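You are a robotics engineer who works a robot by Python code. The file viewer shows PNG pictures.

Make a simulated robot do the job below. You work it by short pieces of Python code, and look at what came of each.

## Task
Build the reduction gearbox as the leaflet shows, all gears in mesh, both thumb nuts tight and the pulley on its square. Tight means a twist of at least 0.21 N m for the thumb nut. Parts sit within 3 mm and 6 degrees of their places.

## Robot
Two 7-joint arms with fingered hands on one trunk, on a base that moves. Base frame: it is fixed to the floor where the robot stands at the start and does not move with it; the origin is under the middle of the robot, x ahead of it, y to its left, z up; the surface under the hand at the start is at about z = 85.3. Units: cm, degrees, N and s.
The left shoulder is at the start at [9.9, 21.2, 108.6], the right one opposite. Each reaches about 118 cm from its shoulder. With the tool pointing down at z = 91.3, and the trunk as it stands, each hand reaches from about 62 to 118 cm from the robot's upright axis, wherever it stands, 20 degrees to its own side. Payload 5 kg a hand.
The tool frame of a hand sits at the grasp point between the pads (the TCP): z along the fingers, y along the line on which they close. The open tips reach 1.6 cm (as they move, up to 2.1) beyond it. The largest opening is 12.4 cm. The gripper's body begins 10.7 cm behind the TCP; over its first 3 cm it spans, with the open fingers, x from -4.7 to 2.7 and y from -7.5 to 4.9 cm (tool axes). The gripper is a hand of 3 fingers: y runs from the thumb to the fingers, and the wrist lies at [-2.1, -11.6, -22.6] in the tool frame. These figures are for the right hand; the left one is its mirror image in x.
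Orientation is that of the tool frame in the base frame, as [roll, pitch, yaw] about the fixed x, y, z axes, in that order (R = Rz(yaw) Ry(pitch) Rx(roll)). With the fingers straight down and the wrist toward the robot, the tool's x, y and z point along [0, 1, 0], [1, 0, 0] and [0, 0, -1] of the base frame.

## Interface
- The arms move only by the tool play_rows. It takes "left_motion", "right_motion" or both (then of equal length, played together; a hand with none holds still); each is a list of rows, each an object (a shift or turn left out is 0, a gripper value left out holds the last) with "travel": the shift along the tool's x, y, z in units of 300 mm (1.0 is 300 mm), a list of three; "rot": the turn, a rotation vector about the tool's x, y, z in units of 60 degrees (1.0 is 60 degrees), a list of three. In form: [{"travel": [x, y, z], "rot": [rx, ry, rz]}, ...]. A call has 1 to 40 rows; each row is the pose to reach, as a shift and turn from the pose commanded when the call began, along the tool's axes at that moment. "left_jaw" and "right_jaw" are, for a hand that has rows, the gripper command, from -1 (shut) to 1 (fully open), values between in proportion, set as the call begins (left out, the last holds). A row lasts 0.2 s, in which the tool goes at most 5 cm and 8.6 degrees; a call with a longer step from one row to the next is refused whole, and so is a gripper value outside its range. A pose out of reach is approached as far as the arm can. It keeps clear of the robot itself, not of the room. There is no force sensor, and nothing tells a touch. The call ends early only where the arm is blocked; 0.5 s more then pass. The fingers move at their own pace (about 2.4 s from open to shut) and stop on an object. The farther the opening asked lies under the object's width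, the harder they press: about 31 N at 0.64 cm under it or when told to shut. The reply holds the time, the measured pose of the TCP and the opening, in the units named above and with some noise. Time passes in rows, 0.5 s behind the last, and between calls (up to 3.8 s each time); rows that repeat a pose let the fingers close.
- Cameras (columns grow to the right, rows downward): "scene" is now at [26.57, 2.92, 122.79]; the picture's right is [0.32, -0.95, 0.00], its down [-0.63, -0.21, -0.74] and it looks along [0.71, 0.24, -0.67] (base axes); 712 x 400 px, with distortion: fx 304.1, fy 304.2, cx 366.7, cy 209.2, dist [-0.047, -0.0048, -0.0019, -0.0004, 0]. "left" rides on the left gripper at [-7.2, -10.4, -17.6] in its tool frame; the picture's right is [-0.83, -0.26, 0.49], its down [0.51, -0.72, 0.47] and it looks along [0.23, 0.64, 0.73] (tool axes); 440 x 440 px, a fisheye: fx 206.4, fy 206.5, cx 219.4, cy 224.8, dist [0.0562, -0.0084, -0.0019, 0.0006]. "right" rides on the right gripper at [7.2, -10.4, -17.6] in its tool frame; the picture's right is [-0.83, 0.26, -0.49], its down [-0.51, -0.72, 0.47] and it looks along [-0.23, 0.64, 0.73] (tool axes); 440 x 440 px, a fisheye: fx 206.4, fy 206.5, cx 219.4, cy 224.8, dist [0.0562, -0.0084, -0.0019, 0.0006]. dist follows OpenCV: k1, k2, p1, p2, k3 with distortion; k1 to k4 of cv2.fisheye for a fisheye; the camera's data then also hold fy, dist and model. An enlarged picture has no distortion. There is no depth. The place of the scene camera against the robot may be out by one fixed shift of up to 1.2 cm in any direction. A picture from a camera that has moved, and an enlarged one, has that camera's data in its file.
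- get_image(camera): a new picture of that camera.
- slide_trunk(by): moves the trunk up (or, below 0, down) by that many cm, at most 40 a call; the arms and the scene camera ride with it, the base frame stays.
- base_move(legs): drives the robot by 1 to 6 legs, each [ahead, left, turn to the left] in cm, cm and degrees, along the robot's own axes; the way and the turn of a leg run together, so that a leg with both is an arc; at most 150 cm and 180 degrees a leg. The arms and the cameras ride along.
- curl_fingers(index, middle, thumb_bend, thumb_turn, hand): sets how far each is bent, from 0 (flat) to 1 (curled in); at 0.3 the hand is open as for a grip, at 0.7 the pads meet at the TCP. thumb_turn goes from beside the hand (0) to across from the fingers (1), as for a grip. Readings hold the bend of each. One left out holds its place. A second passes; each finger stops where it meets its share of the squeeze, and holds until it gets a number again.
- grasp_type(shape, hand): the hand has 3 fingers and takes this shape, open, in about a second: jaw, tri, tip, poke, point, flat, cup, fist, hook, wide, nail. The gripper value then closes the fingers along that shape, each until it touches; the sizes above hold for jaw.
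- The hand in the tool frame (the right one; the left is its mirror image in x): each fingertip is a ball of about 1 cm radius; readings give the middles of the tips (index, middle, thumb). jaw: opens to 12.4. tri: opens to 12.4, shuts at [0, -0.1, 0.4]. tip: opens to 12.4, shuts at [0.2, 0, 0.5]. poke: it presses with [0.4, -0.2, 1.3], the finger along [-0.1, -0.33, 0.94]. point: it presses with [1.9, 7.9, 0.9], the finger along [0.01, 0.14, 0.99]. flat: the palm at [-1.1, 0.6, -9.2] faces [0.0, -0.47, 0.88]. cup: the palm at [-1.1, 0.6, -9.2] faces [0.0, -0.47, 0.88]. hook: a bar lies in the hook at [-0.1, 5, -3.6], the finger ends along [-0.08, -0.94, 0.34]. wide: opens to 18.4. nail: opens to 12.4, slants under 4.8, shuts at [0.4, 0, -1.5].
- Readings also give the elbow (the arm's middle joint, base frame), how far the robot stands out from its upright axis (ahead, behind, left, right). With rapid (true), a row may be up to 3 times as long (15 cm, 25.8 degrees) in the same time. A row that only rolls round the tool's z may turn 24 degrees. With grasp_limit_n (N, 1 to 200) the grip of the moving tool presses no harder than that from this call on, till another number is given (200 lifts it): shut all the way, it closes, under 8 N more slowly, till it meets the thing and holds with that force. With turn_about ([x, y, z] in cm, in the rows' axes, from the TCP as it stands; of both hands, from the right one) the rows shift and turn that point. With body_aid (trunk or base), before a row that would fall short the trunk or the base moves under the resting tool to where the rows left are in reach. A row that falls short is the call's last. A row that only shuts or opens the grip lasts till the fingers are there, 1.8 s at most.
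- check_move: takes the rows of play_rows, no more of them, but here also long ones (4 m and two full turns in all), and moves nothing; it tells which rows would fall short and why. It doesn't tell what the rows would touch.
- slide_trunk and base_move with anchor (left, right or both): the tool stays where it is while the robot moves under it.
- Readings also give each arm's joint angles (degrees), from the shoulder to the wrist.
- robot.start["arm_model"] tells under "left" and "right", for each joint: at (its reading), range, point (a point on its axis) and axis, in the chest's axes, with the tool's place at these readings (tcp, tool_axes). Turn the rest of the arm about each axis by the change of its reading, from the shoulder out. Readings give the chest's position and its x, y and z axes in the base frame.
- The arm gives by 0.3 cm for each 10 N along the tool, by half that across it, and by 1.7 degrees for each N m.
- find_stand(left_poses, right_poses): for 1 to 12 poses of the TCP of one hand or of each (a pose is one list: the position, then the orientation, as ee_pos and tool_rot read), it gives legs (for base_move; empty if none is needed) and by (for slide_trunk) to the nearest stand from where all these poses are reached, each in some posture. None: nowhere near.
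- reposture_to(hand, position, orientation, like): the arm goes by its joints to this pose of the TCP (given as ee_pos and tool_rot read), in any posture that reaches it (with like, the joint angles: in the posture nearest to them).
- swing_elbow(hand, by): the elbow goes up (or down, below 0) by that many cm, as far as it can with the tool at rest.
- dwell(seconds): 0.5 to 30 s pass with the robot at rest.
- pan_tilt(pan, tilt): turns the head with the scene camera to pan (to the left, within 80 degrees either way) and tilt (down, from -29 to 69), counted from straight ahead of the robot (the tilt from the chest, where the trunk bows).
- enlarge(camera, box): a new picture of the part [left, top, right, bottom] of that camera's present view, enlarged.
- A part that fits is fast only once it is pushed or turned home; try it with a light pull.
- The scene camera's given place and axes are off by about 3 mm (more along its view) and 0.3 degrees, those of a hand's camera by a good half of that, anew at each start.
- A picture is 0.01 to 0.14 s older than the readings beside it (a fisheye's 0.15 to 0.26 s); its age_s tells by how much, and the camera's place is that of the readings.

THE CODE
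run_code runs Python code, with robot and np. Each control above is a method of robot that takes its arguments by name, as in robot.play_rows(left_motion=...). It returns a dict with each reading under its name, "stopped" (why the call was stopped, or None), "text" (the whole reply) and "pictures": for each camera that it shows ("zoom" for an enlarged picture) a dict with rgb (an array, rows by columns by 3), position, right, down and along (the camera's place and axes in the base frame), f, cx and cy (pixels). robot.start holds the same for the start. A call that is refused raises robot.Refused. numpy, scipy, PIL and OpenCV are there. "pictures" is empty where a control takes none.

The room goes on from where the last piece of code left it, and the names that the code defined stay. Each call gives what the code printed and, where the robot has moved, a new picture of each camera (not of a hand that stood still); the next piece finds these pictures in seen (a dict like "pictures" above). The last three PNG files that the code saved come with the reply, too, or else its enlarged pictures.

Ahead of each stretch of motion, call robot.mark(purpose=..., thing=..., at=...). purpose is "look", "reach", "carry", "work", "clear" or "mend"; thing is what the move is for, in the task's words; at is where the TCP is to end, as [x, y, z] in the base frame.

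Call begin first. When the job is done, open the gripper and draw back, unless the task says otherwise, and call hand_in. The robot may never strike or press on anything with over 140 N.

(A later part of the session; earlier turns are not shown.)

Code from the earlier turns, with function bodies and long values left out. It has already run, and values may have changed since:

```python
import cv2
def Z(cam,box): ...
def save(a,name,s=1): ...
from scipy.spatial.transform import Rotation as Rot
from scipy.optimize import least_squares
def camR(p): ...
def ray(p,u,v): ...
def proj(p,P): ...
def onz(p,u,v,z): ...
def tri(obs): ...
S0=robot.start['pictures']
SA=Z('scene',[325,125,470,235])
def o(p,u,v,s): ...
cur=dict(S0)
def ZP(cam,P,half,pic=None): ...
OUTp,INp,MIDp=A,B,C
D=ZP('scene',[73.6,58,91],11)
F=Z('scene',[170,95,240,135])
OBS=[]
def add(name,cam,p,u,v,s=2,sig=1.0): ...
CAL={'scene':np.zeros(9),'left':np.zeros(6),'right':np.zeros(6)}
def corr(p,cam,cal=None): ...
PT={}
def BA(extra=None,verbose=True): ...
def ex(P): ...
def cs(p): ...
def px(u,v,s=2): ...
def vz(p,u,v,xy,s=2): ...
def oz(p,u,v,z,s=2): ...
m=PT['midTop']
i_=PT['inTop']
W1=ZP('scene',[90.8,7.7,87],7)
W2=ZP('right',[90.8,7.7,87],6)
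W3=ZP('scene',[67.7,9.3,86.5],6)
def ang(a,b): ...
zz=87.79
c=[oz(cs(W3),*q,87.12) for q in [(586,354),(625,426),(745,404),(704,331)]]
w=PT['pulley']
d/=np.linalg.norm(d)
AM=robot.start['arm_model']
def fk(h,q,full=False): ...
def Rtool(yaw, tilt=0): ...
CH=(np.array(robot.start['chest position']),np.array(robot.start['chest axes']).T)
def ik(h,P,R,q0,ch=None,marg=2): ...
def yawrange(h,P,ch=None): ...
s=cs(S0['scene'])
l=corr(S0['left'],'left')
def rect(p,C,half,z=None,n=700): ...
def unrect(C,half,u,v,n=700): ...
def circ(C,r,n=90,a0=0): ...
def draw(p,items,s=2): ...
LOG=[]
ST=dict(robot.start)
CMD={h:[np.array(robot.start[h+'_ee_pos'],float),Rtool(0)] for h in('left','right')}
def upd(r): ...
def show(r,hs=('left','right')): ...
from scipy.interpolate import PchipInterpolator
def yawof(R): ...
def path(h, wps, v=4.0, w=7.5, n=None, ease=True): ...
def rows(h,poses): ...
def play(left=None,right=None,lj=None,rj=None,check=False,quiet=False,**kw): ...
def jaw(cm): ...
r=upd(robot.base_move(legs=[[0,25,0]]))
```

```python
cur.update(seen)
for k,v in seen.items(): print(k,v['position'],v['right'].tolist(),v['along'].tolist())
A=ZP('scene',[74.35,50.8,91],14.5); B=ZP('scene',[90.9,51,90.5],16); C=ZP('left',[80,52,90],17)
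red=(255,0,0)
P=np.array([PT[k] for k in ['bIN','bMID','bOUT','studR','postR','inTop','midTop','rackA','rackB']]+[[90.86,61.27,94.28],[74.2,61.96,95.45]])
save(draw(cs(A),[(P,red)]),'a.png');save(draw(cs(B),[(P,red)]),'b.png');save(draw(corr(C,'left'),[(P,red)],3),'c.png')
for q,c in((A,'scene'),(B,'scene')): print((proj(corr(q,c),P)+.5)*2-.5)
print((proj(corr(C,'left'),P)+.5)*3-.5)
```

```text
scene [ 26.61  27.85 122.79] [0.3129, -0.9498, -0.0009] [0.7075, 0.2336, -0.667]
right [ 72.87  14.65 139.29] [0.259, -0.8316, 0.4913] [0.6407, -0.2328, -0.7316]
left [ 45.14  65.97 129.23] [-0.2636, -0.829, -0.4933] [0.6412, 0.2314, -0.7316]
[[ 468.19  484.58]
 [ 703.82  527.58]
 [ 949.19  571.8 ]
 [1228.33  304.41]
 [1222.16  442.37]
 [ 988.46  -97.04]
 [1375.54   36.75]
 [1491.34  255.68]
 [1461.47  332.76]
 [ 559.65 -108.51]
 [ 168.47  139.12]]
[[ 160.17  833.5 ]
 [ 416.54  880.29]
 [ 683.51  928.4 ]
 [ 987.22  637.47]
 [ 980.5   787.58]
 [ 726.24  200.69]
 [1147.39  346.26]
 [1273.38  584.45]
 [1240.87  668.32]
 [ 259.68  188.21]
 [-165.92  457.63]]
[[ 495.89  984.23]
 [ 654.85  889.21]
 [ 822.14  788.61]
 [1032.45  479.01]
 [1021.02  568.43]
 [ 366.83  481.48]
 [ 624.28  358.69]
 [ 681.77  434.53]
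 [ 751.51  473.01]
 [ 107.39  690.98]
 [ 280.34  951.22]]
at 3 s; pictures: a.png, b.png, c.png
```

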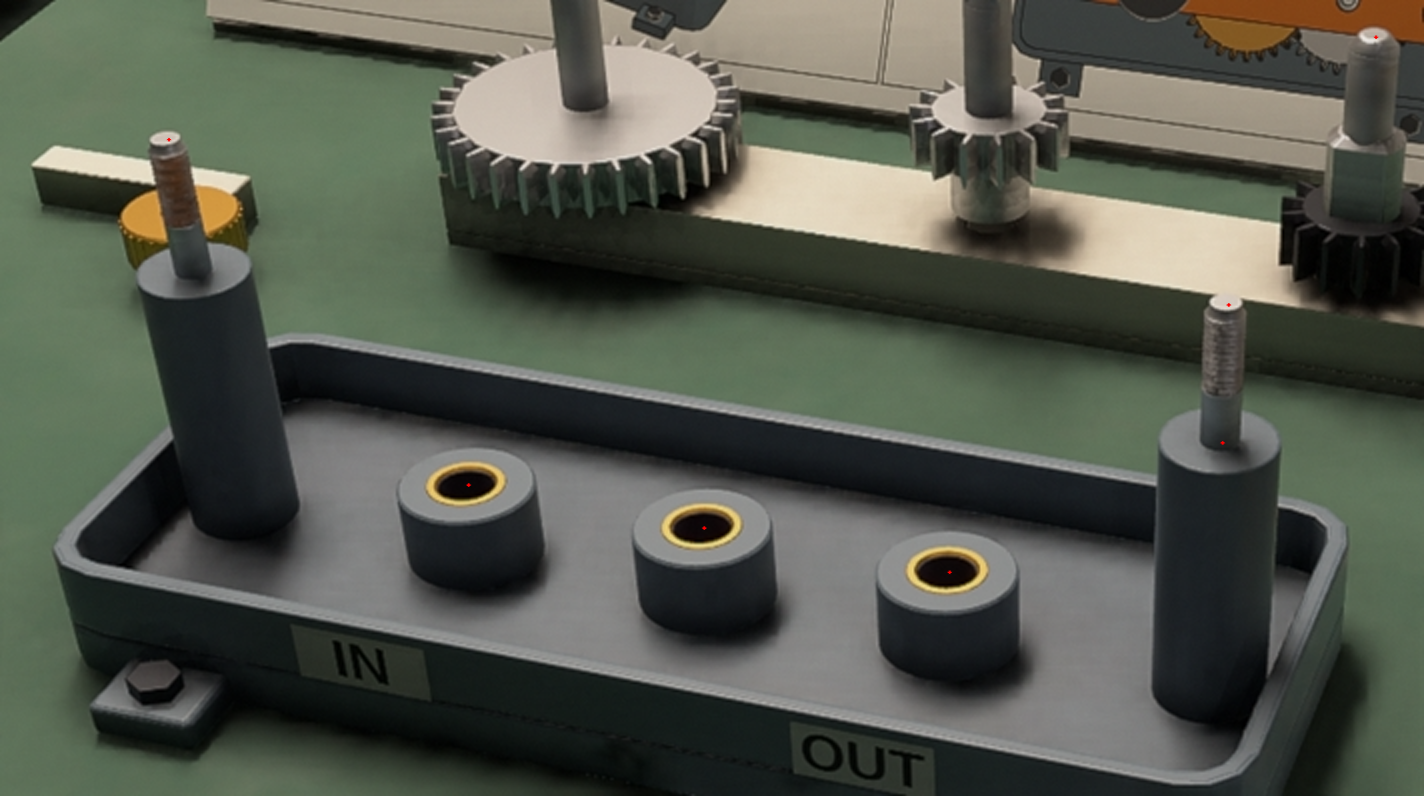

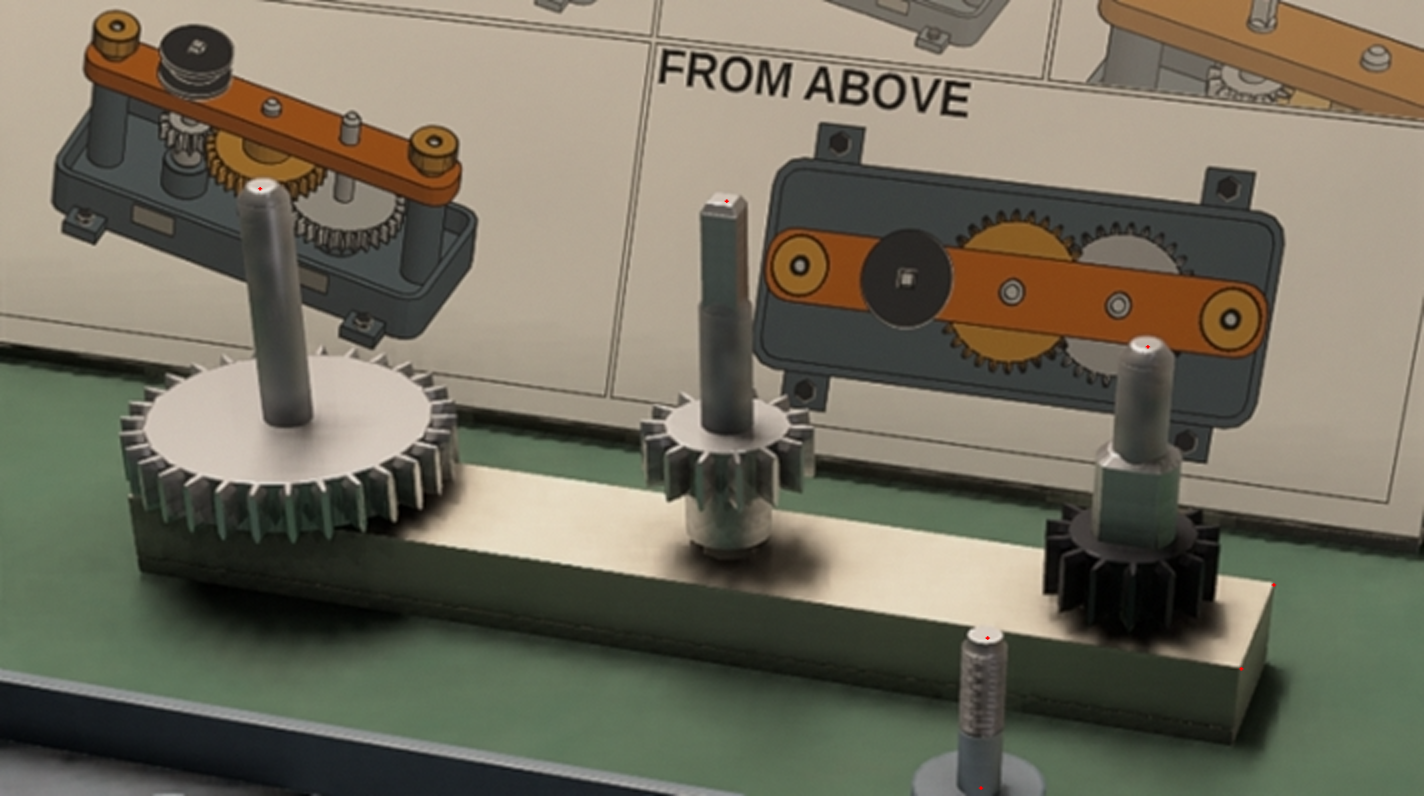

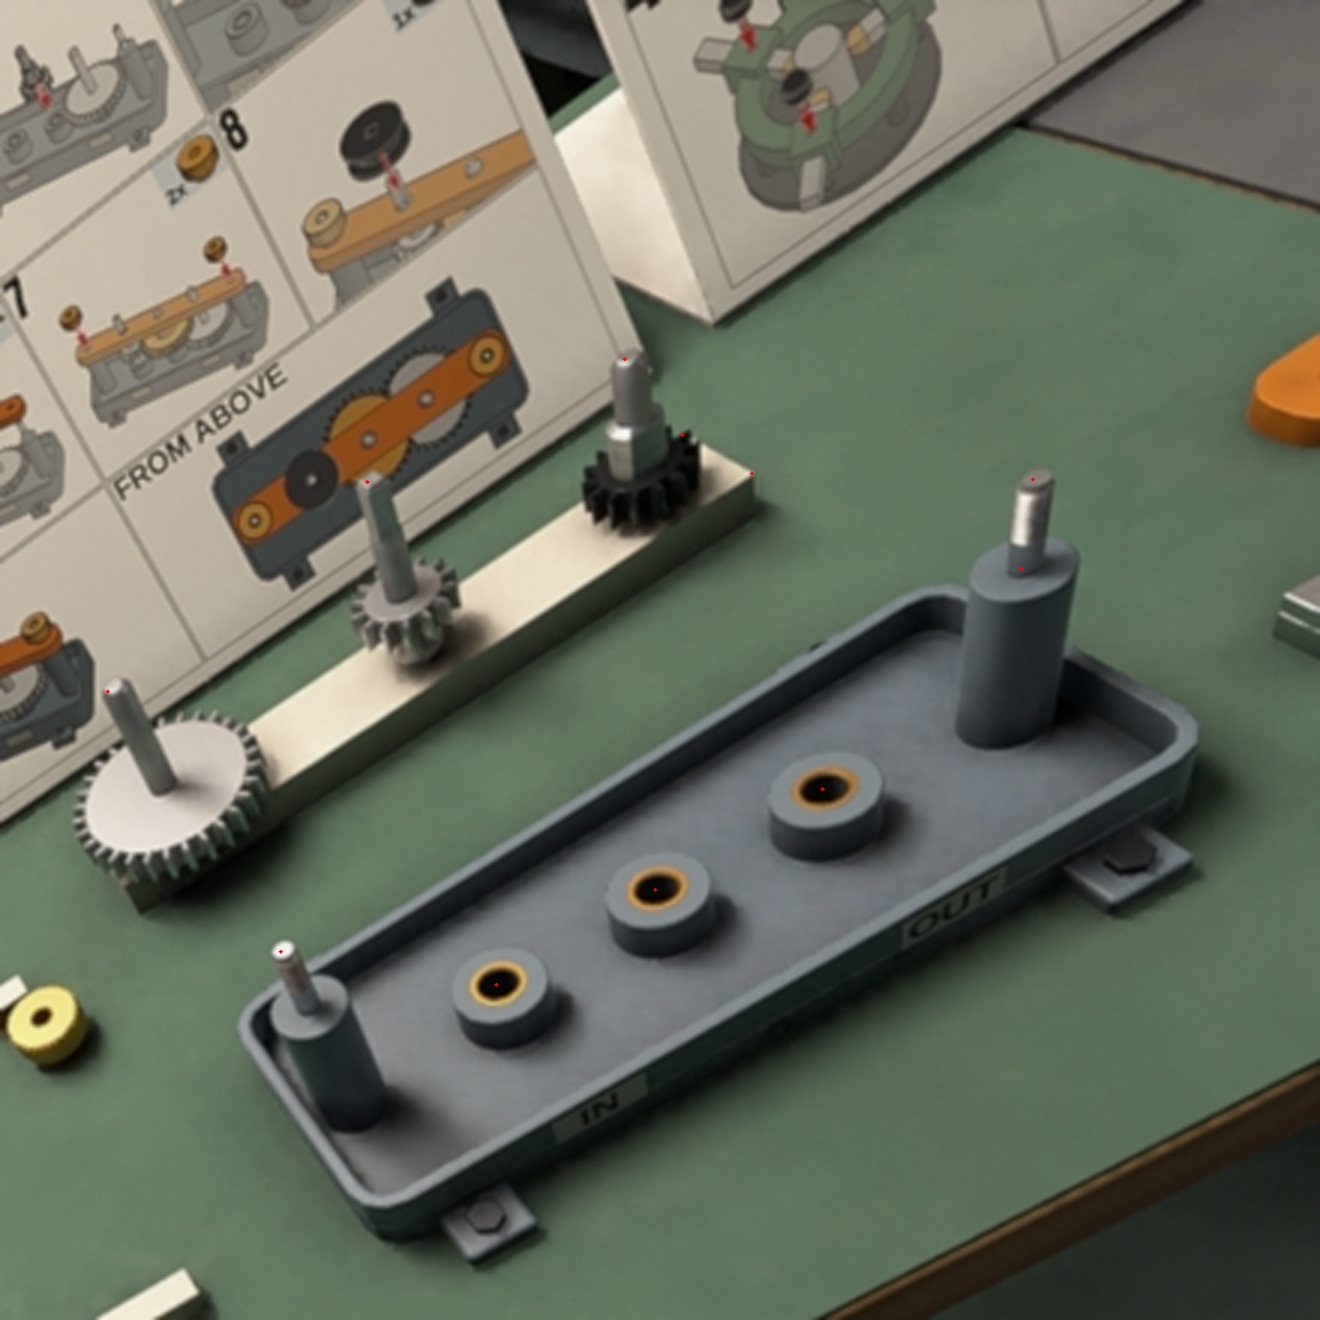

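```python
for k,q in dict(bIN=(465.5,483.5),bMID=(701.5,526),bOUT=(946.5,570),studR=(1225,302),postR=(1219,440),studL=(165,138),midTop=(1375,35)).items(): add(k,'scene',A,*q)
for k,q in dict(outTop=(260,187),inTop=(725,200),midTop=(1146,345),studR=(984,635),rackA=(1272,583),rackB=(1239,667)).items(): add(k,'scene',B,*q)
for k,q in dict(bIN=(498,983.5),bMID=(656.5,888),bOUT=(824,788),studR=(1036,479),studL=(283.5,948.5),outTop=(113,687),inTop=(372,480),midTop=(627,357),nutL=(42,1017)).items(): add(k,'left',C,*q,s=3)
add('outTop','scene',OUTp,568,210);add('studL','scene',D,394,101);add('nutL','scene',F,578,479)
BA(ex)
for h in('left','right'):
    CMD[h]=[np.array(cur[h]['position'])-Rtool(-.15)@np.array([-7.2 if h=='left' else 7.2,-10.4,-17.6]),Rtool(-.15)]
    print(h,CMD[h][0],ST[h+'_ee_pos'])
g=PT['outTop']
ps=path('left',[([80,64,104],Rtool(0)),([g[0],g[1],98.5],Rtool(0))])
play(left=ps,check=True)
```

```text
scene [ 0.1  -0.06  0.08  0.04  0.17  0.11  0.49 -0.46  0.15]
left [-0.05  0.03  0.04  0.02  0.11 -0.04]
right [ 0.01  0.04 -0.02  0.04 -0.01  0.02]
bIN [74.18 56.31 88.36] []
bMID [74.27 50.83 88.36] []
bOUT [74.37 45.34 88.36] []
bar1 [79.57 25.5  86.47] []
bar2 [79.84 19.81 86.47] []
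bar3 [80.11 14.36 86.47] []
bar4 [80.41  8.86 86.47] []
bar5 [80.65  3.17 86.47] []
inTop [90.8  50.1  95.49] []
midTop [90.94 40.67 93.49] [('l', [0.2, -1.1])]
nutL [84.79 69.93 87.24] []
nutR [ 68.3  -17.57  87.1 ] []
outTop [90.55 61.13 94.47] []
postR [74.47 39.66 92.52] []
pulley [67.73  9.26 87.05] []
rackA [92.96 37.75 87.32] []
rackB [89.05 37.65 87.31] []
studL [74.02 61.94 95.57] []
studR [74.47 39.66 95.52] []
wheel [90.82  7.73 87.73] []
left [ 55.56  73.14 111.63] [55.67, 73.32, 111.62]
right [ 83.25   7.42 121.69] [83.4, 7.31, 121.54]
10 every row is in reach
left fingertips at the last pose, as now bent (base frame): [[97.7, 60.4, 98.1], [97.7, 62.9, 98.0], [83.4, 61.3, 98.3]]
at 3 s; pictures: scene
```

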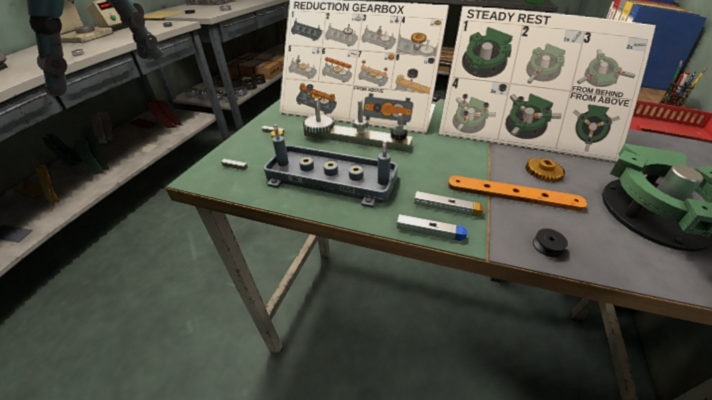

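```python
CMD['left'][0]=np.array([55.6,73.28,111.62]); CMD['right'][0]=np.array([83.33,7.36,121.58])
g=PT['outTop']
tgt=[g[0]-.2,g[1]-.4,97.5]
robot.mark(purpose='reach',thing='output shaft',at=[tgt[0],tgt[1],92.3])
ps=path('left',[([80,64,105],Rtool(0)),(tgt,Rtool(0))],v=3.6)
r=play(left=ps,lj=jaw(4.0))
def camtcp(h,p=None):
    p=p or cur[h]; R=camR(p); return p['position'],R
print(r['pictures'].keys(), cur['left']['position'],cur['left']['right'].tolist(),cur['left']['along'].tolist())
A=ZP('left',[g[0],g[1],93],7); B=ZP('scene',[g[0],g[1],95],14)
tips=lambda h: np.array([CMD[h][0]+CMD[h][1]@np.array(t) for t in ST[h+'_fingertips']])
P=np.array([g,[g[0],g[1],88.85]])
save(draw(corr(A,'left'),[(P,red),(tips('left'),(0,255,0))]),'a.png');save(draw(cs(B),[(P,red),(tips('left'),(0,255,0))]),'b.png')
```

```text
t 5.9 stopped None
left [90.38, 60.87, 97.95] [-179.8, 0.0, 89.8] open 3.99 cmd [90.35 60.73 97.5 ] 
  tips [[-0.83, 2.98, 0.44], [1.46, 2.98, 0.5], [-0.01, -3.05, 0.3]] q [-10.6, 136.6, 35.7, 86.8, 100.9, -40.8, 36.0] elbow [38.45, 77.73, 131.46]
dict_keys([]) [ 45.14  65.97 129.23] [-0.2636, -0.829, -0.4933] [0.6412, 0.2314, -0.7316]
at 6 s; pictures: scene, left, a.png, b.png
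```

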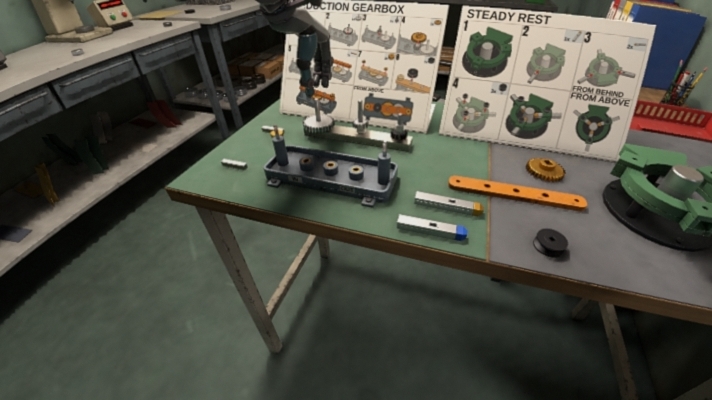

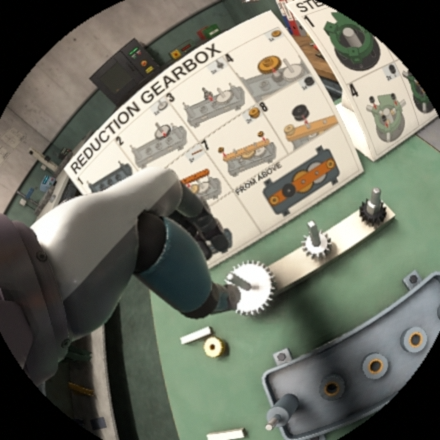

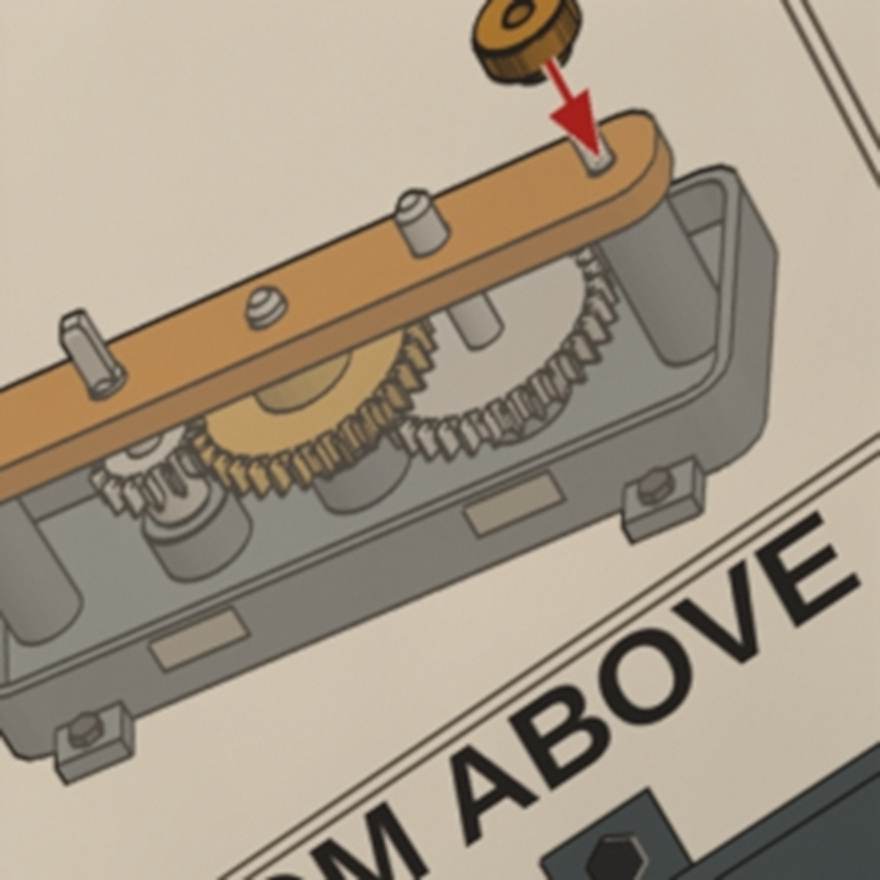

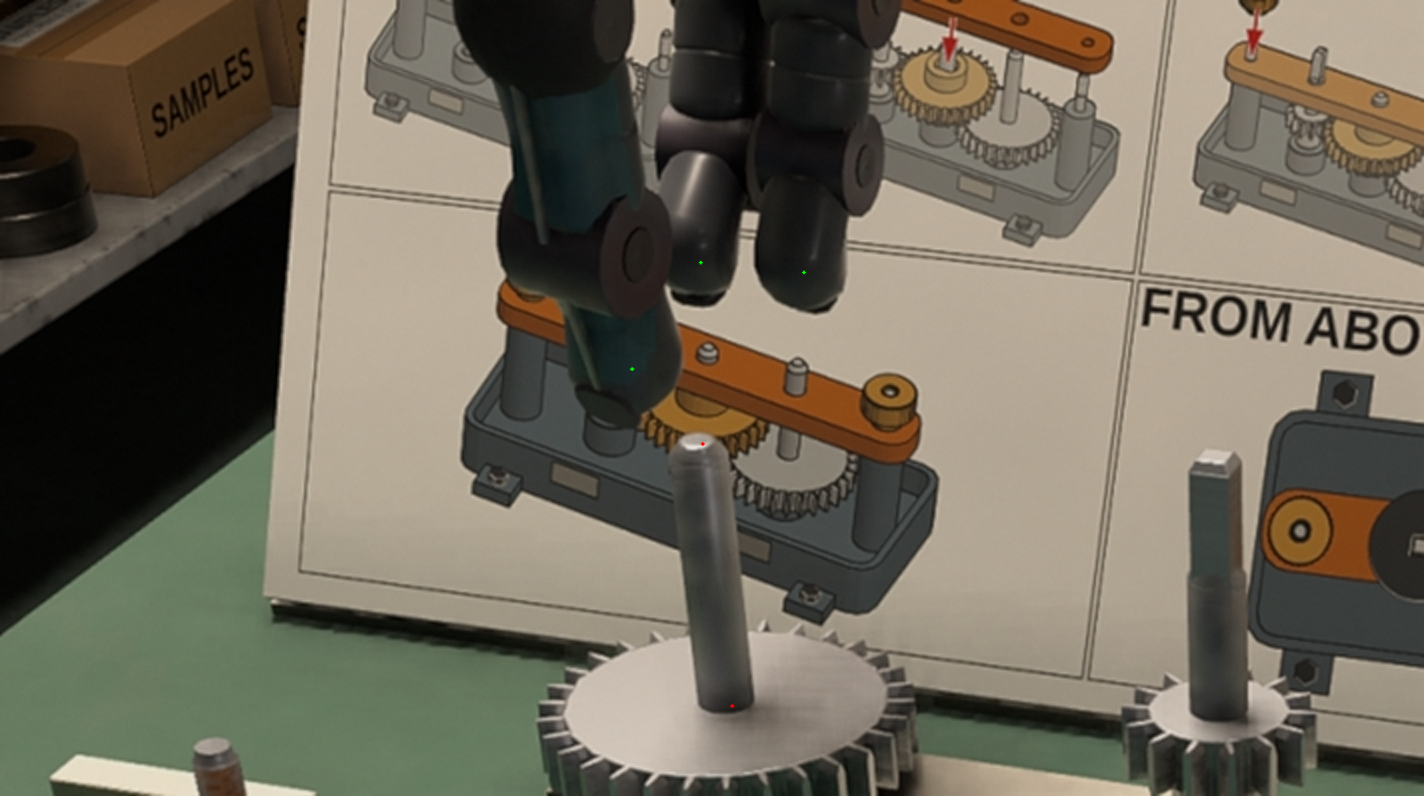

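```python
print(ST['text'])
def fresh(*cams):
    for c in cams: cur[c]=robot.get_image(camera=c)['pictures'][c]
# camera in the tool frame, from the start reading
CT={}
for h in('left','right'):
    Rc=camR(S0[h]); U,_,Vt=np.linalg.svd(Rc); Rc=U@Vt
    CT[h]=(np.array([-7.2 if h=='left' else 7.2,-10.4,-17.6]),Rc@Rtool(0))
def pose(h,p=None):
    p=p or cur[h]; Rc=camR(p); U,_,Vt=np.linalg.svd(Rc); Rc=U@Vt
    R=Rc.T@CT[h][1]; return np.array(p['position'])-R@CT[h][0],R
def tilt(R): return np.degrees(Rot.from_matrix(R@Rtool(0).T).as_rotvec())
fresh('left','scene')
print(seen['left']['position'],cur['left']['position'],cur['scene']['position'],cur['scene']['along'].tolist())
p,R=pose('left'); print(p,tilt(R))
A=ZP('left',[g[0],g[1],92],7); B=ZP('left',[74.3,51,89],13); C=ZP('left',[90.9,45,91],9)
P=np.array([PT[k] for k in ['bIN','bMID','bOUT','studR','studL','inTop','midTop','rackA','rackB','outTop','nutL']])
for q,n in((A,'a'),(B,'b'),(C,'c')): save(draw(corr(q,'left'),[(P,red)],2.5),n+'.png'); print(np.round((proj(corr(q,'left'),P)+.5)*2.5-.5).tolist())
```

```text
time: 5.9
left_ee_pos: [90.38, 60.87, 97.95]
left_tool_rot: [-179.8, 0.0, 89.8]
left_opening: 3.99
left_shape: jaw
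left_bend: [0.57, 0.57, 0.57, 1.0]
left_fingertips: [[-0.83, 2.98, 0.44], [1.46, 2.98, 0.5], [-0.01, -3.05, 0.3]]
left_joint angles: [-10.6, 136.6, 35.7, 86.8, 100.9, -40.8, 36.0]
left_elbow: [38.45, 77.73, 131.46]
right_ee_pos: [83.22, 7.43, 121.62]
right_tool_rot: [-180.0, 0.0, 89.8]
right_opening: 12.36
right_shape: jaw
right_bend: [0.3, 0.3, 0.3, 0.97]
right_fingertips: [[0.96, 7.13, 0.44], [-1.55, 7.21, 0.49], [-0.08, -7.22, 0.21]]
right_joint angles: [123.7, 26.7, -36.8, 87.8, 49.7, -115.2, 34.9]
right_elbow: [53.59, -16.0, 109.59]
left joints allow a turn about the tool's z of: [100.0, -100.0]
trunk travel left (down, up): [-27.5, 28.8]
robot x, y, heading: [0.06, 25.26, 0.1]
stands out: [97.9, 29.7, 62.0, 50.2]
chest position: [8.36, 25.17, 109.87]
chest axes: [[0.8076, -0.0024, -0.5897], [0.0029, 1.0, -0.0001], [0.5897, -0.0017, 0.8076]]
head pan, tilt: [18.4, 41.9]
[ 79.97  53.52 115.49] [ 79.97  53.52 115.49] [ 26.56  28.   122.8 ] [0.7077, 0.2332, -0.667]
[90.38 60.7  97.88] [ 0.08  0.09 -0.26]
[[1723.0, 1961.0], [2357.0, 1782.0], [3096.0, 1570.0], [5626.0, 1422.0], [995.0, 2540.0], [1218.0, -35.0], [2034.0, -394.0], [2046.0, -321.0], [2324.0, -134.0], [454.0, 444.0], [296.0, 1175.0]]
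[[346.0, 529.0], [536.0, 475.0], [757.0, 412.0], [1514.0, 367.0], [127.0, 702.0], [194.0, -69.0], [439.0, -176.0], [442.0, -155.0], [526.0, -99.0], [-34.0, 74.0], [-82.0, 293.0]]
[[461.0, 1732.0], [825.0, 1629.0], [1249.0, 1508.0], [2700.0, 1423.0], [44.0, 2064.0], [172.0, 587.0], [640.0, 381.0], [647.0, 423.0], [806.0, 531.0], [-266.0, 862.0], [-357.0, 1281.0]]
at 6 s; pictures: a.png, b.png, c.png
```

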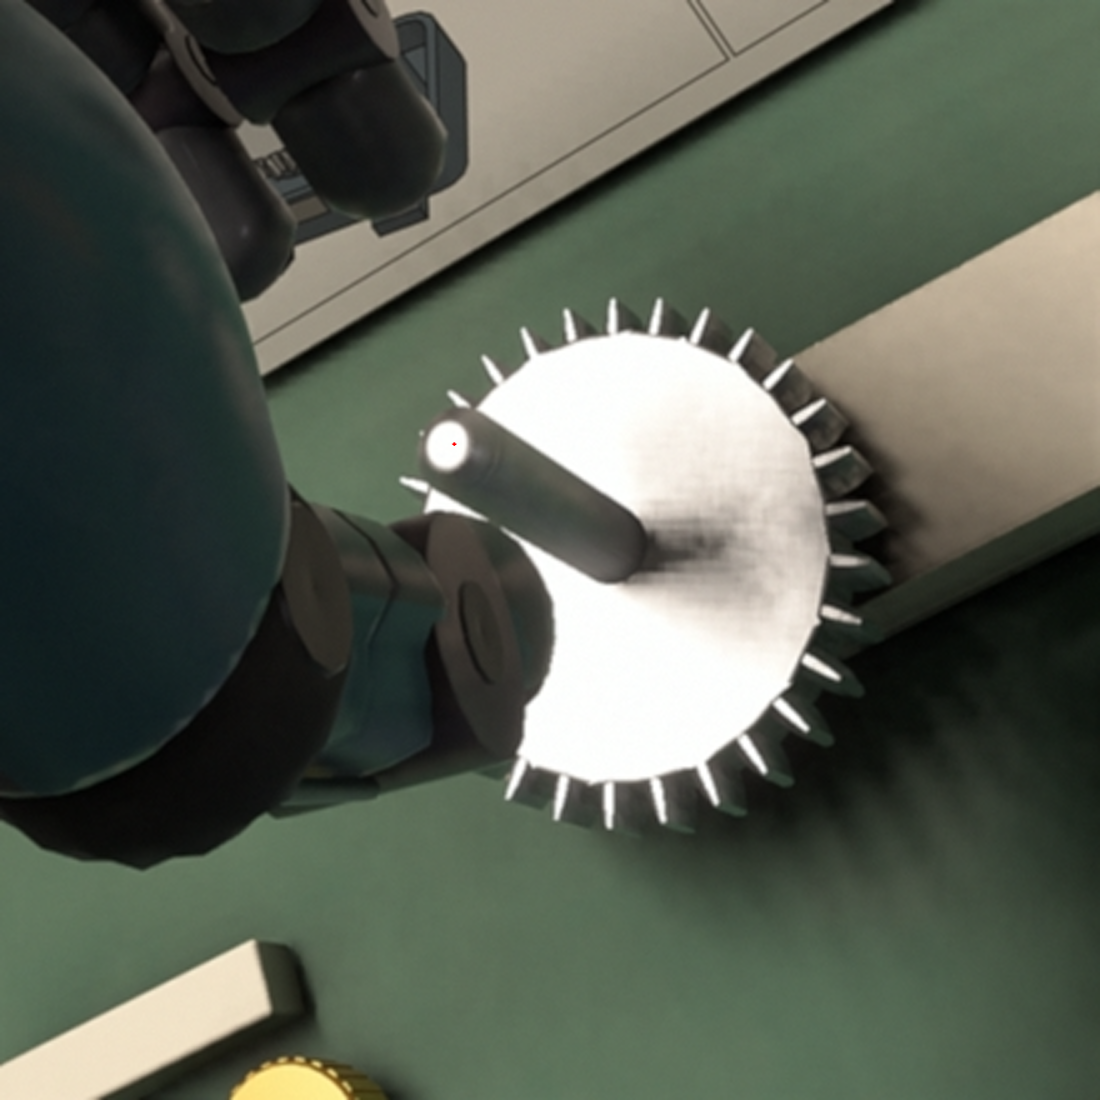

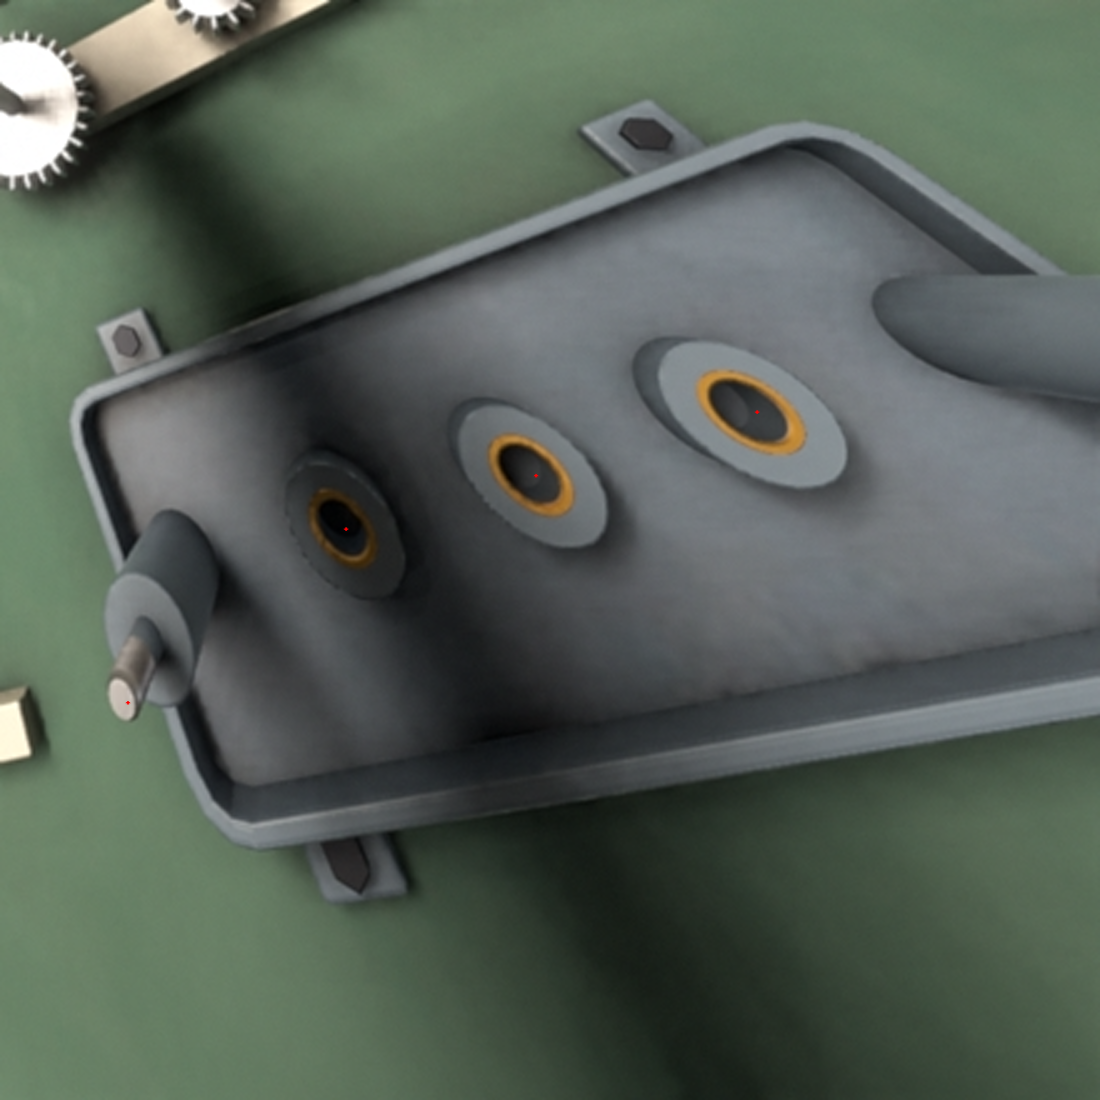

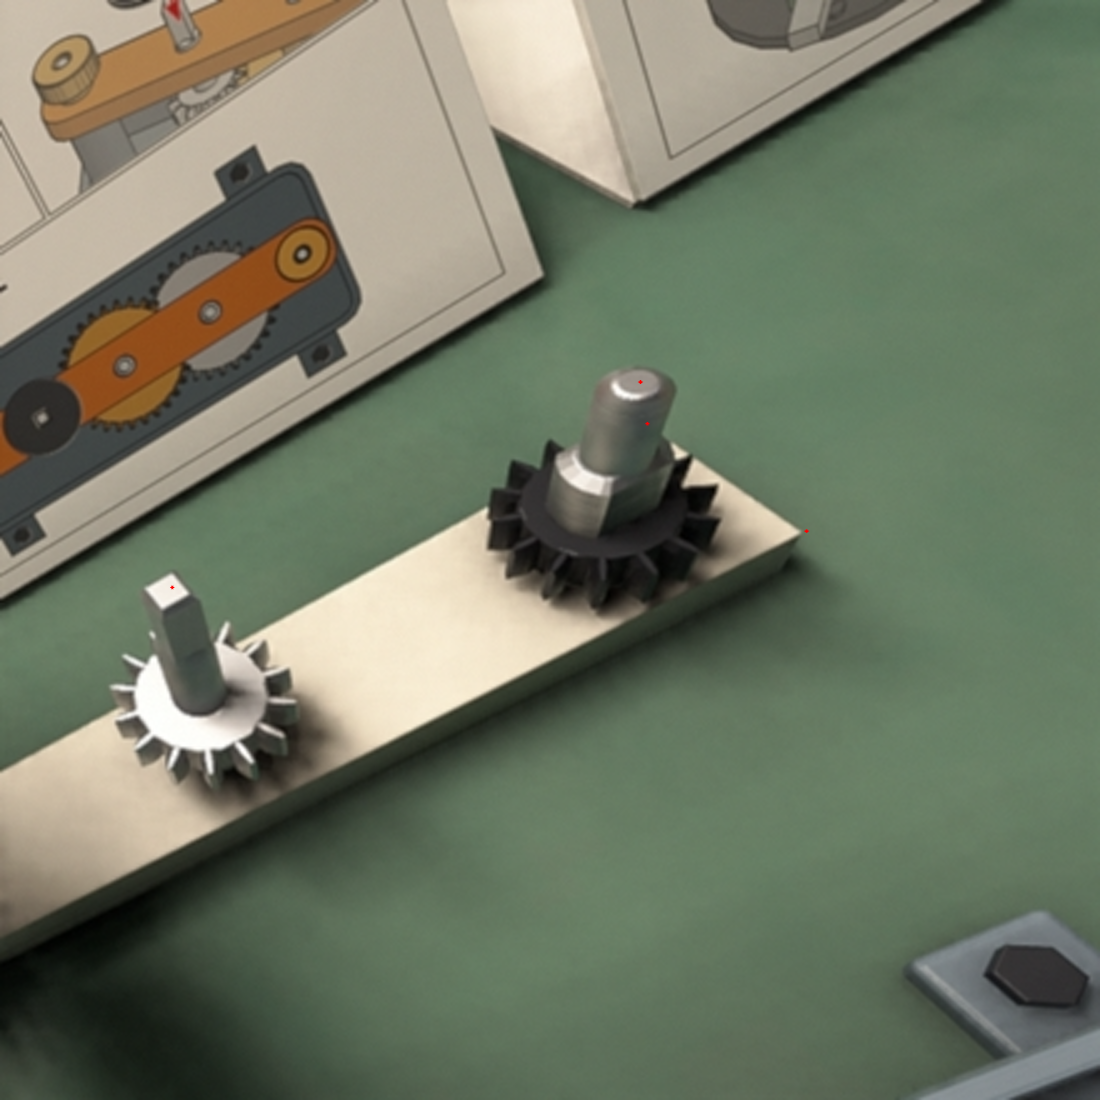

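```python
import re
def cmdtips(h,tr=(0,0,0)):
    t=robot.check_move(**{h+'_motion':[{'travel':list(tr),'rot':[0,0,0]}]})['text']
    return np.array(eval(re.search(r'\(base frame\): (\[\[.*\]\])',t).group(1)))
for i in range(3): print(cmdtips('left').tolist())
print(tips('left').tolist())
for k,q in dict(outTop=(446.5,445)).items(): add(k,'left',A,*q,s=2.5,sig=1.5)
for k,q in dict(bIN=(342,527),bMID=(531,475),bOUT=(751,411),studL=(123,698)).items(): add(k,'left',B,*q,s=2.5)
for k,q in dict(inTop=(167,590),midTop=(635,383),rackB=(800,533)).items(): add(k,'left',C,*q,s=2.5)
JIT={}
def key(p,c): return (c,)+tuple(np.round(p['position'],2))+tuple(np.round(p['along'],4))
def corr(p,cam,cal=None,jit=None):
    c=(cal or CAL)[cam]; q=dict(p); R=camR(p)
    U,_,Vt=np.linalg.svd(R);R=U@Vt
    j=(JIT if jit is None else jit).get(key(p,cam),np.zeros(6))
    R2=Rot.from_rotvec(np.radians(c[3:6])).as_matrix()@R@Rot.from_rotvec(np.radians(j[3:])).as_matrix().T
    q['position']=np.array(p['position'])+R.T@c[:3]+(c[6:9] if cam=='scene' else 0)+j[:3]
    q['right'],q['down'],q['along']=R2
    return q
JS=np.array([.08,.08,.05,.06,.06,.08])
def BA(extra=None,verbose=True):
    names=sorted({o[0] for o in OBS}); keys=sorted({key(o[2],o[1]) for o in OBS})
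    for n in names:
        if n not in PT: PT[n]=tri([(corr(p,c),u,v) for (m,c,p,u,v,s) in OBS if m==n])[0]
    x0=np.concatenate([CAL['scene'],CAL['left'],CAL['right']]+[PT[n] for n in names]+[JIT.get(k,np.zeros(6)) for k in keys]); n0=21+3*len(names)
    def un(x): return {'scene':x[:9],'left':x[9:15],'right':x[15:21]},{n:x[21+3*i:24+3*i] for i,n in enumerate(names)},{k:x[n0+6*i:n0+6*i+6] for i,k in enumerate(keys)}
    grp={}
    for i,o_ in enumerate(OBS): grp.setdefault(id(o_[2]),[]).append(i)
    UV=np.array([o_[3:5] for o_ in OBS]); SG=np.array([o_[5] for o_ in OBS])
    def f(x):
        cal,P,J=un(x); pr=np.zeros((len(OBS),2))
        for ix in grp.values():
            pr[ix]=proj(corr(OBS[ix[0]][2],OBS[ix[0]][1],cal,J),[P[OBS[i][0]] for i in ix])
        r=list(((pr-UV)/SG[:,None]).ravel())
        r+=list(cal['scene']/np.array([.2,.2,.35,.2,.2,.2,.5,.5,.5]))
        for c in('left','right'): r+=list(cal[c]/np.array([.12,.12,.18,.12,.12,.12]))
        for k in keys: r+=list(J[k]/JS)
        if extra: r+=list(extra(P))
        return np.array(r)
    s=least_squares(f,x0); cal,P,J=un(s.x); CAL.update(cal); PT.update(P); JIT.update(J)
    r=f(s.x)
    if verbose:
        for c in CAL: print(c,CAL[c])
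        for k in keys: print(k[0],np.array(k[1:4]),JIT[k])
        for n in names:
            print(n,PT[n],[ (o[1][0],np.round(r[2*i:2*i+2]*o[5],1).tolist()) for i,o in enumerate(OBS) if o[0]==n and np.abs(r[2*i:2*i+2]).max()>1.0])
def ex(P):
    r=[(P['bar%d'%i][2]-P['bar1'][2])/.02 for i in range(2,6)]+[(P['bIN'][2]-P['bOUT'][2])/.01,(P['bMID'][2]-P['bOUT'][2])/.01,(P['rackA'][2]-P['rackB'][2])/.02,(P['studL'][2]-P['studR'][2])/.01,(P['nutL'][2]-P['nutR'][2])/.03]
    r+=list((P['studR']-P['postR'])[:2]/.02)+list((P['studR']+P['studL']-2*P['bMID'])[:2]/.02)+list((P['bIN']+P['bOUT']-2*P['bMID'])[:2]/.02)
    r+=[(np.linalg.norm(P['bIN']-P['bOUT'])-11)/.02]
    return r
BA(ex)
# tooth tips of the output gear
T=[(613,298),(659,297),(707,309),(753,329),(793,360),(861,621),(840,679),(808,731),(766,775),(717,808),(664,824),(609,828),(556,821),(505,800),(400,480),(448,391),(483,354),(523,327),(567,308)]
for z in (88.7,88.8,88.9):
    Q=np.array([oz(corr(A,'left'),*q,z,2.5) for q in T]); s=least_squares(lambda x:np.hypot(*(Q[:,:2]-x[:2]).T)-x[2],[90.6,61.1,4]); a=np.degrees(np.arctan2(Q[:,1]-s.x[1],Q[:,0]-s.x[0]))
    print(z,s.x,np.round(a%12,1))
```

```text
[[93.3, 60.0, 97.0], [93.3, 62.3, 97.0], [87.2, 60.8, 97.2]]
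[[93.3, 60.0, 97.0], [93.3, 62.3, 97.0], [87.2, 60.8, 97.2]]
[[93.3, 60.0, 97.0], [93.3, 62.3, 97.0], [87.2, 60.8, 97.2]]
[[93.33234062065804, 59.90342858023762, 97.06], [93.33234062065804, 62.19342858023762, 97.0], [87.30234062065804, 60.72342858023762, 97.2]]
scene [ 0.09 -0.05  0.08  0.05  0.11  0.13  0.5  -0.42  0.13]
left [-0.04  0.02  0.03  0.03  0.07 -0.02]
right [ 0.    0.04 -0.02  0.04 -0.    0.02]
left [ 45.02  41.12 129.15] [-0.01  0.02  0.01  0.02 -0.01 -0.01]
left [ 45.14  65.97 129.23] [-0.01  0.05  0.    0.01  0.    0.05]
left [ 79.97  53.52 115.49] [ 0.02 -0.05 -0.01 -0.01  0.   -0.02]
right [ 72.87 -10.17 139.2 ] [-0.02 -0.01 -0.   -0.01  0.01 -0.  ]
scene [ 26.57   2.92 122.79] [ 0.02  0.    0.01 -0.    0.01  0.01]
scene [ 26.61  27.85 122.79] [-0.   -0.01 -0.01 -0.   -0.    0.01]
bIN [74.21 56.32 88.31] []
bMID [74.3  50.82 88.31] []
bOUT [74.39 45.33 88.31] []
bar1 [79.53 25.48 86.49] []
bar2 [79.81 19.8  86.49] []
bar3 [80.08 14.35 86.49] []
bar4 [80.37  8.86 86.49] []
bar5 [80.61  3.17 86.49] []
inTop [90.84 50.1  95.44] []
midTop [90.96 40.66 93.46] []
nutL [84.88 69.98 87.14] []
nutR [ 68.28 -17.54  87.14] []
outTop [90.63 61.17 94.39] []
postR [74.5  39.66 92.49] []
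pulley [67.7   9.26 87.08] []
rackA [92.97 37.74 87.29] []
rackB [89.07 37.64 87.28] []
studL [74.1  61.98 95.48] []
studR [74.5  39.66 95.48] []
wheel [90.78  7.73 87.75] []
88.7 [90.7  61.2   4.04] [0.9 1.3 0.9 0.7 0.7 1.2 1.  1.  0.9 0.9 1.2 1.2 1.3 0.7 1.1 1.  0.7 0.8
 0.8]
88.8 [90.66 61.17  4.03] [0.9 1.3 0.9 0.7 0.7 1.2 1.  1.  0.9 0.9 1.2 1.2 1.3 0.7 1.1 1.  0.7 0.8
 0.8]
88.9 [90.62 61.14  4.01] [0.9 1.3 0.9 0.7 0.7 1.2 1.  1.  0.9 0.9 1.2 1.2 1.3 0.7 1.1 1.  0.7 0.8
 0.8]
at 6 s; pictures: scene
```

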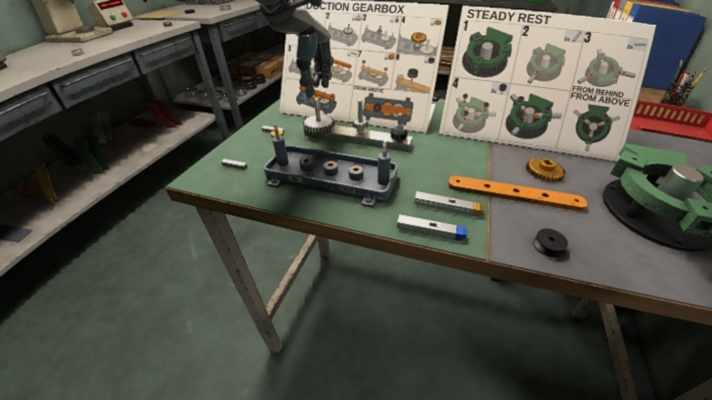

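```python
def tipsm(h,p=None):
    a,R=pose(h,p); return np.array([a+R@np.array(t) for t in ST[h+'_fingertips']])
print((proj(corr(A,'left'),tipsm('left'))+.5)*2.5-.5)
g=np.array([90.64,61.17,94.39])
tgt=np.array([g[0]-.2,g[1]-.33,92.0])
r=play(left=path('left',[(tgt,Rtool(0))],v=2.0)); fresh('left','scene')
p,R=pose('left'); print(p,tilt(R),cur['scene']['position'])
A=ZP('left',[g[0],g[1],91.5],5); B=ZP('scene',[g[0],g[1],92],11)
def ball(p,C,r):
    o_=p['position']; d=np.array(C)-o_; d/=np.linalg.norm(d); a=np.cross(d,[0,0,1.]); a/=np.linalg.norm(a); b=np.cross(d,a); t=np.linspace(0,2*np.pi,36)
    return np.array(C)+r*(np.cos(t)[:,None]*a+np.sin(t)[:,None]*b)
green=(0,255,0)
for q,c,n in((A,'left','a'),(B,'scene','b')):
    q=corr(q,c); save(draw(q,[(g,red),(circ([g[0],g[1],88.85],4.02,30,1),red)]+[(ball(q,t,1),green) for t in tipsm('left')]),n+'.png')
```

```text
[[361.44 143.45]
 [218.56 229.97]
 [439.62 613.65]]
t 6.8 stopped None
left [90.47, 61.03, 92.18] [-179.8, 0.0, 89.9] open 3.99 cmd [90.44 60.84 92.  ] 
  tips [[-0.83, 2.98, 0.44], [1.46, 2.98, 0.5], [-0.01, -3.05, 0.3]] q [-13.7, 136.7, 33.6, 88.2, 96.5, -36.0, 40.4] elbow [39.68, 77.56, 129.45]
[90.35 60.85 92.2 ] [ 0.07  0.05 -0.14] [ 26.63  28.   122.78]
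at 7 s; pictures: scene, left, a.png, b.png
```

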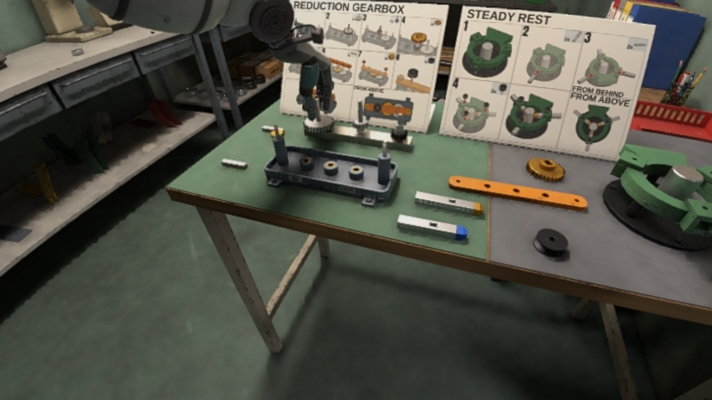

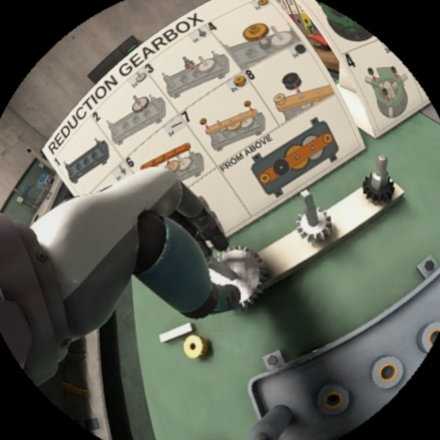

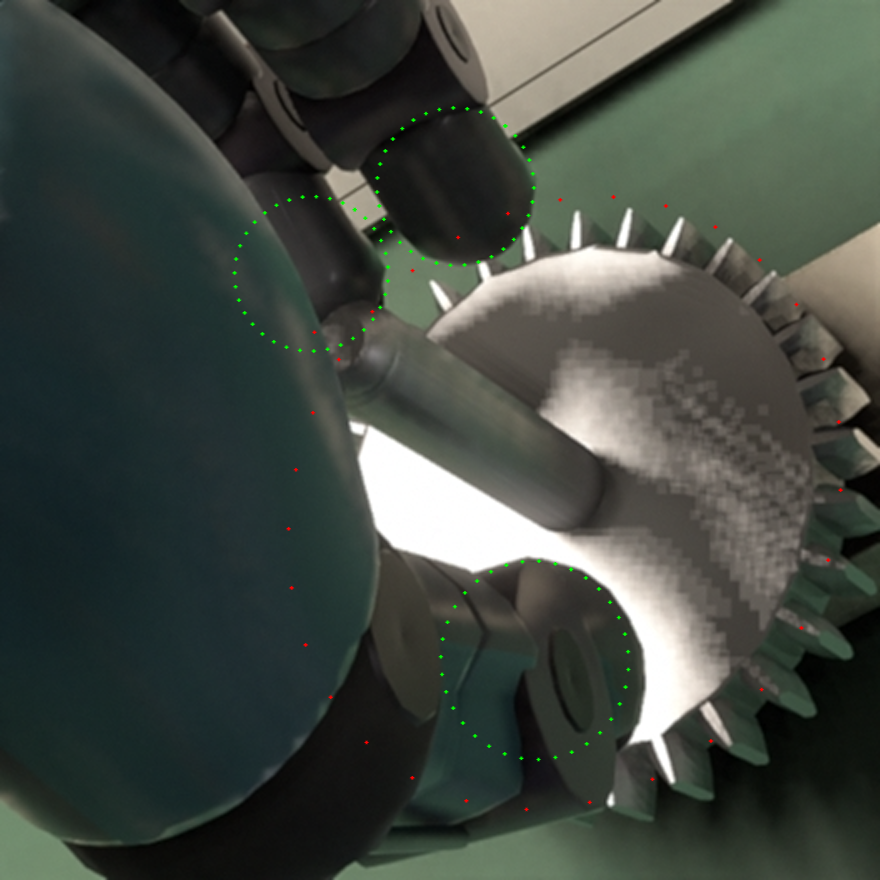

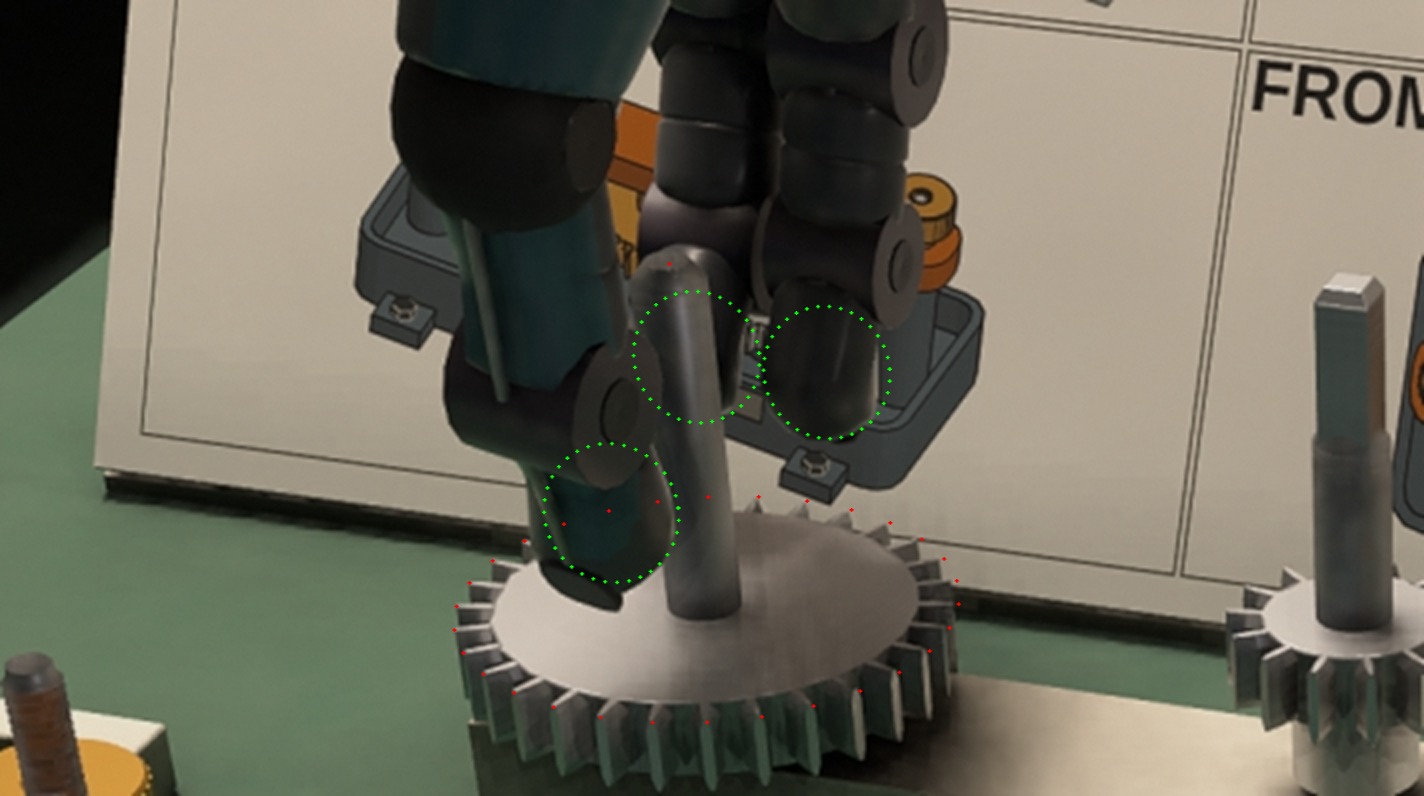

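```python
hold=lambda h,n=1:[(CMD[h][0].copy(),CMD[h][1])]*n
r=play(left=hold('left',1),lj=-1); fresh('left','scene'); print(ST['left_bend'])
p,R=pose('left'); print(p,tilt(R),cur['scene']['position'])
A=ZP('left',[g[0],g[1],91],5.5); B=ZP('scene',[g[0],g[1],92],11)
for q,c,n in((A,'left','a'),(B,'scene','b')):
    q=corr(q,c); save(draw(q,[(g,red),(circ([g[0],g[1],88.85],4.02,30,1),red)]+[(ball(q,t,1),green) for t in tipsm('left')]),n+'.png')
```

```text
t 9.9 stopped None
left [90.53, 60.97, 92.18] [-179.9, 0.0, 89.8] open 0.0 cmd [90.44 60.84 92.  ] 
  tips [[-0.88, -0.04, 0.3], [1.58, 0.89, 0.51], [-0.18, -0.87, 0.11]] q [-13.7, 136.7, 33.6, 88.2, 96.4, -36.0, 40.4] elbow [39.93, 77.65, 129.6]
[0.72, 0.7, 0.69, 1.0]
[90.44 60.8  92.19] [ 0.18 -0.04 -0.2 ] [ 26.62  28.   122.78]
at 10 s; pictures: scene, left, a.png, b.png
```

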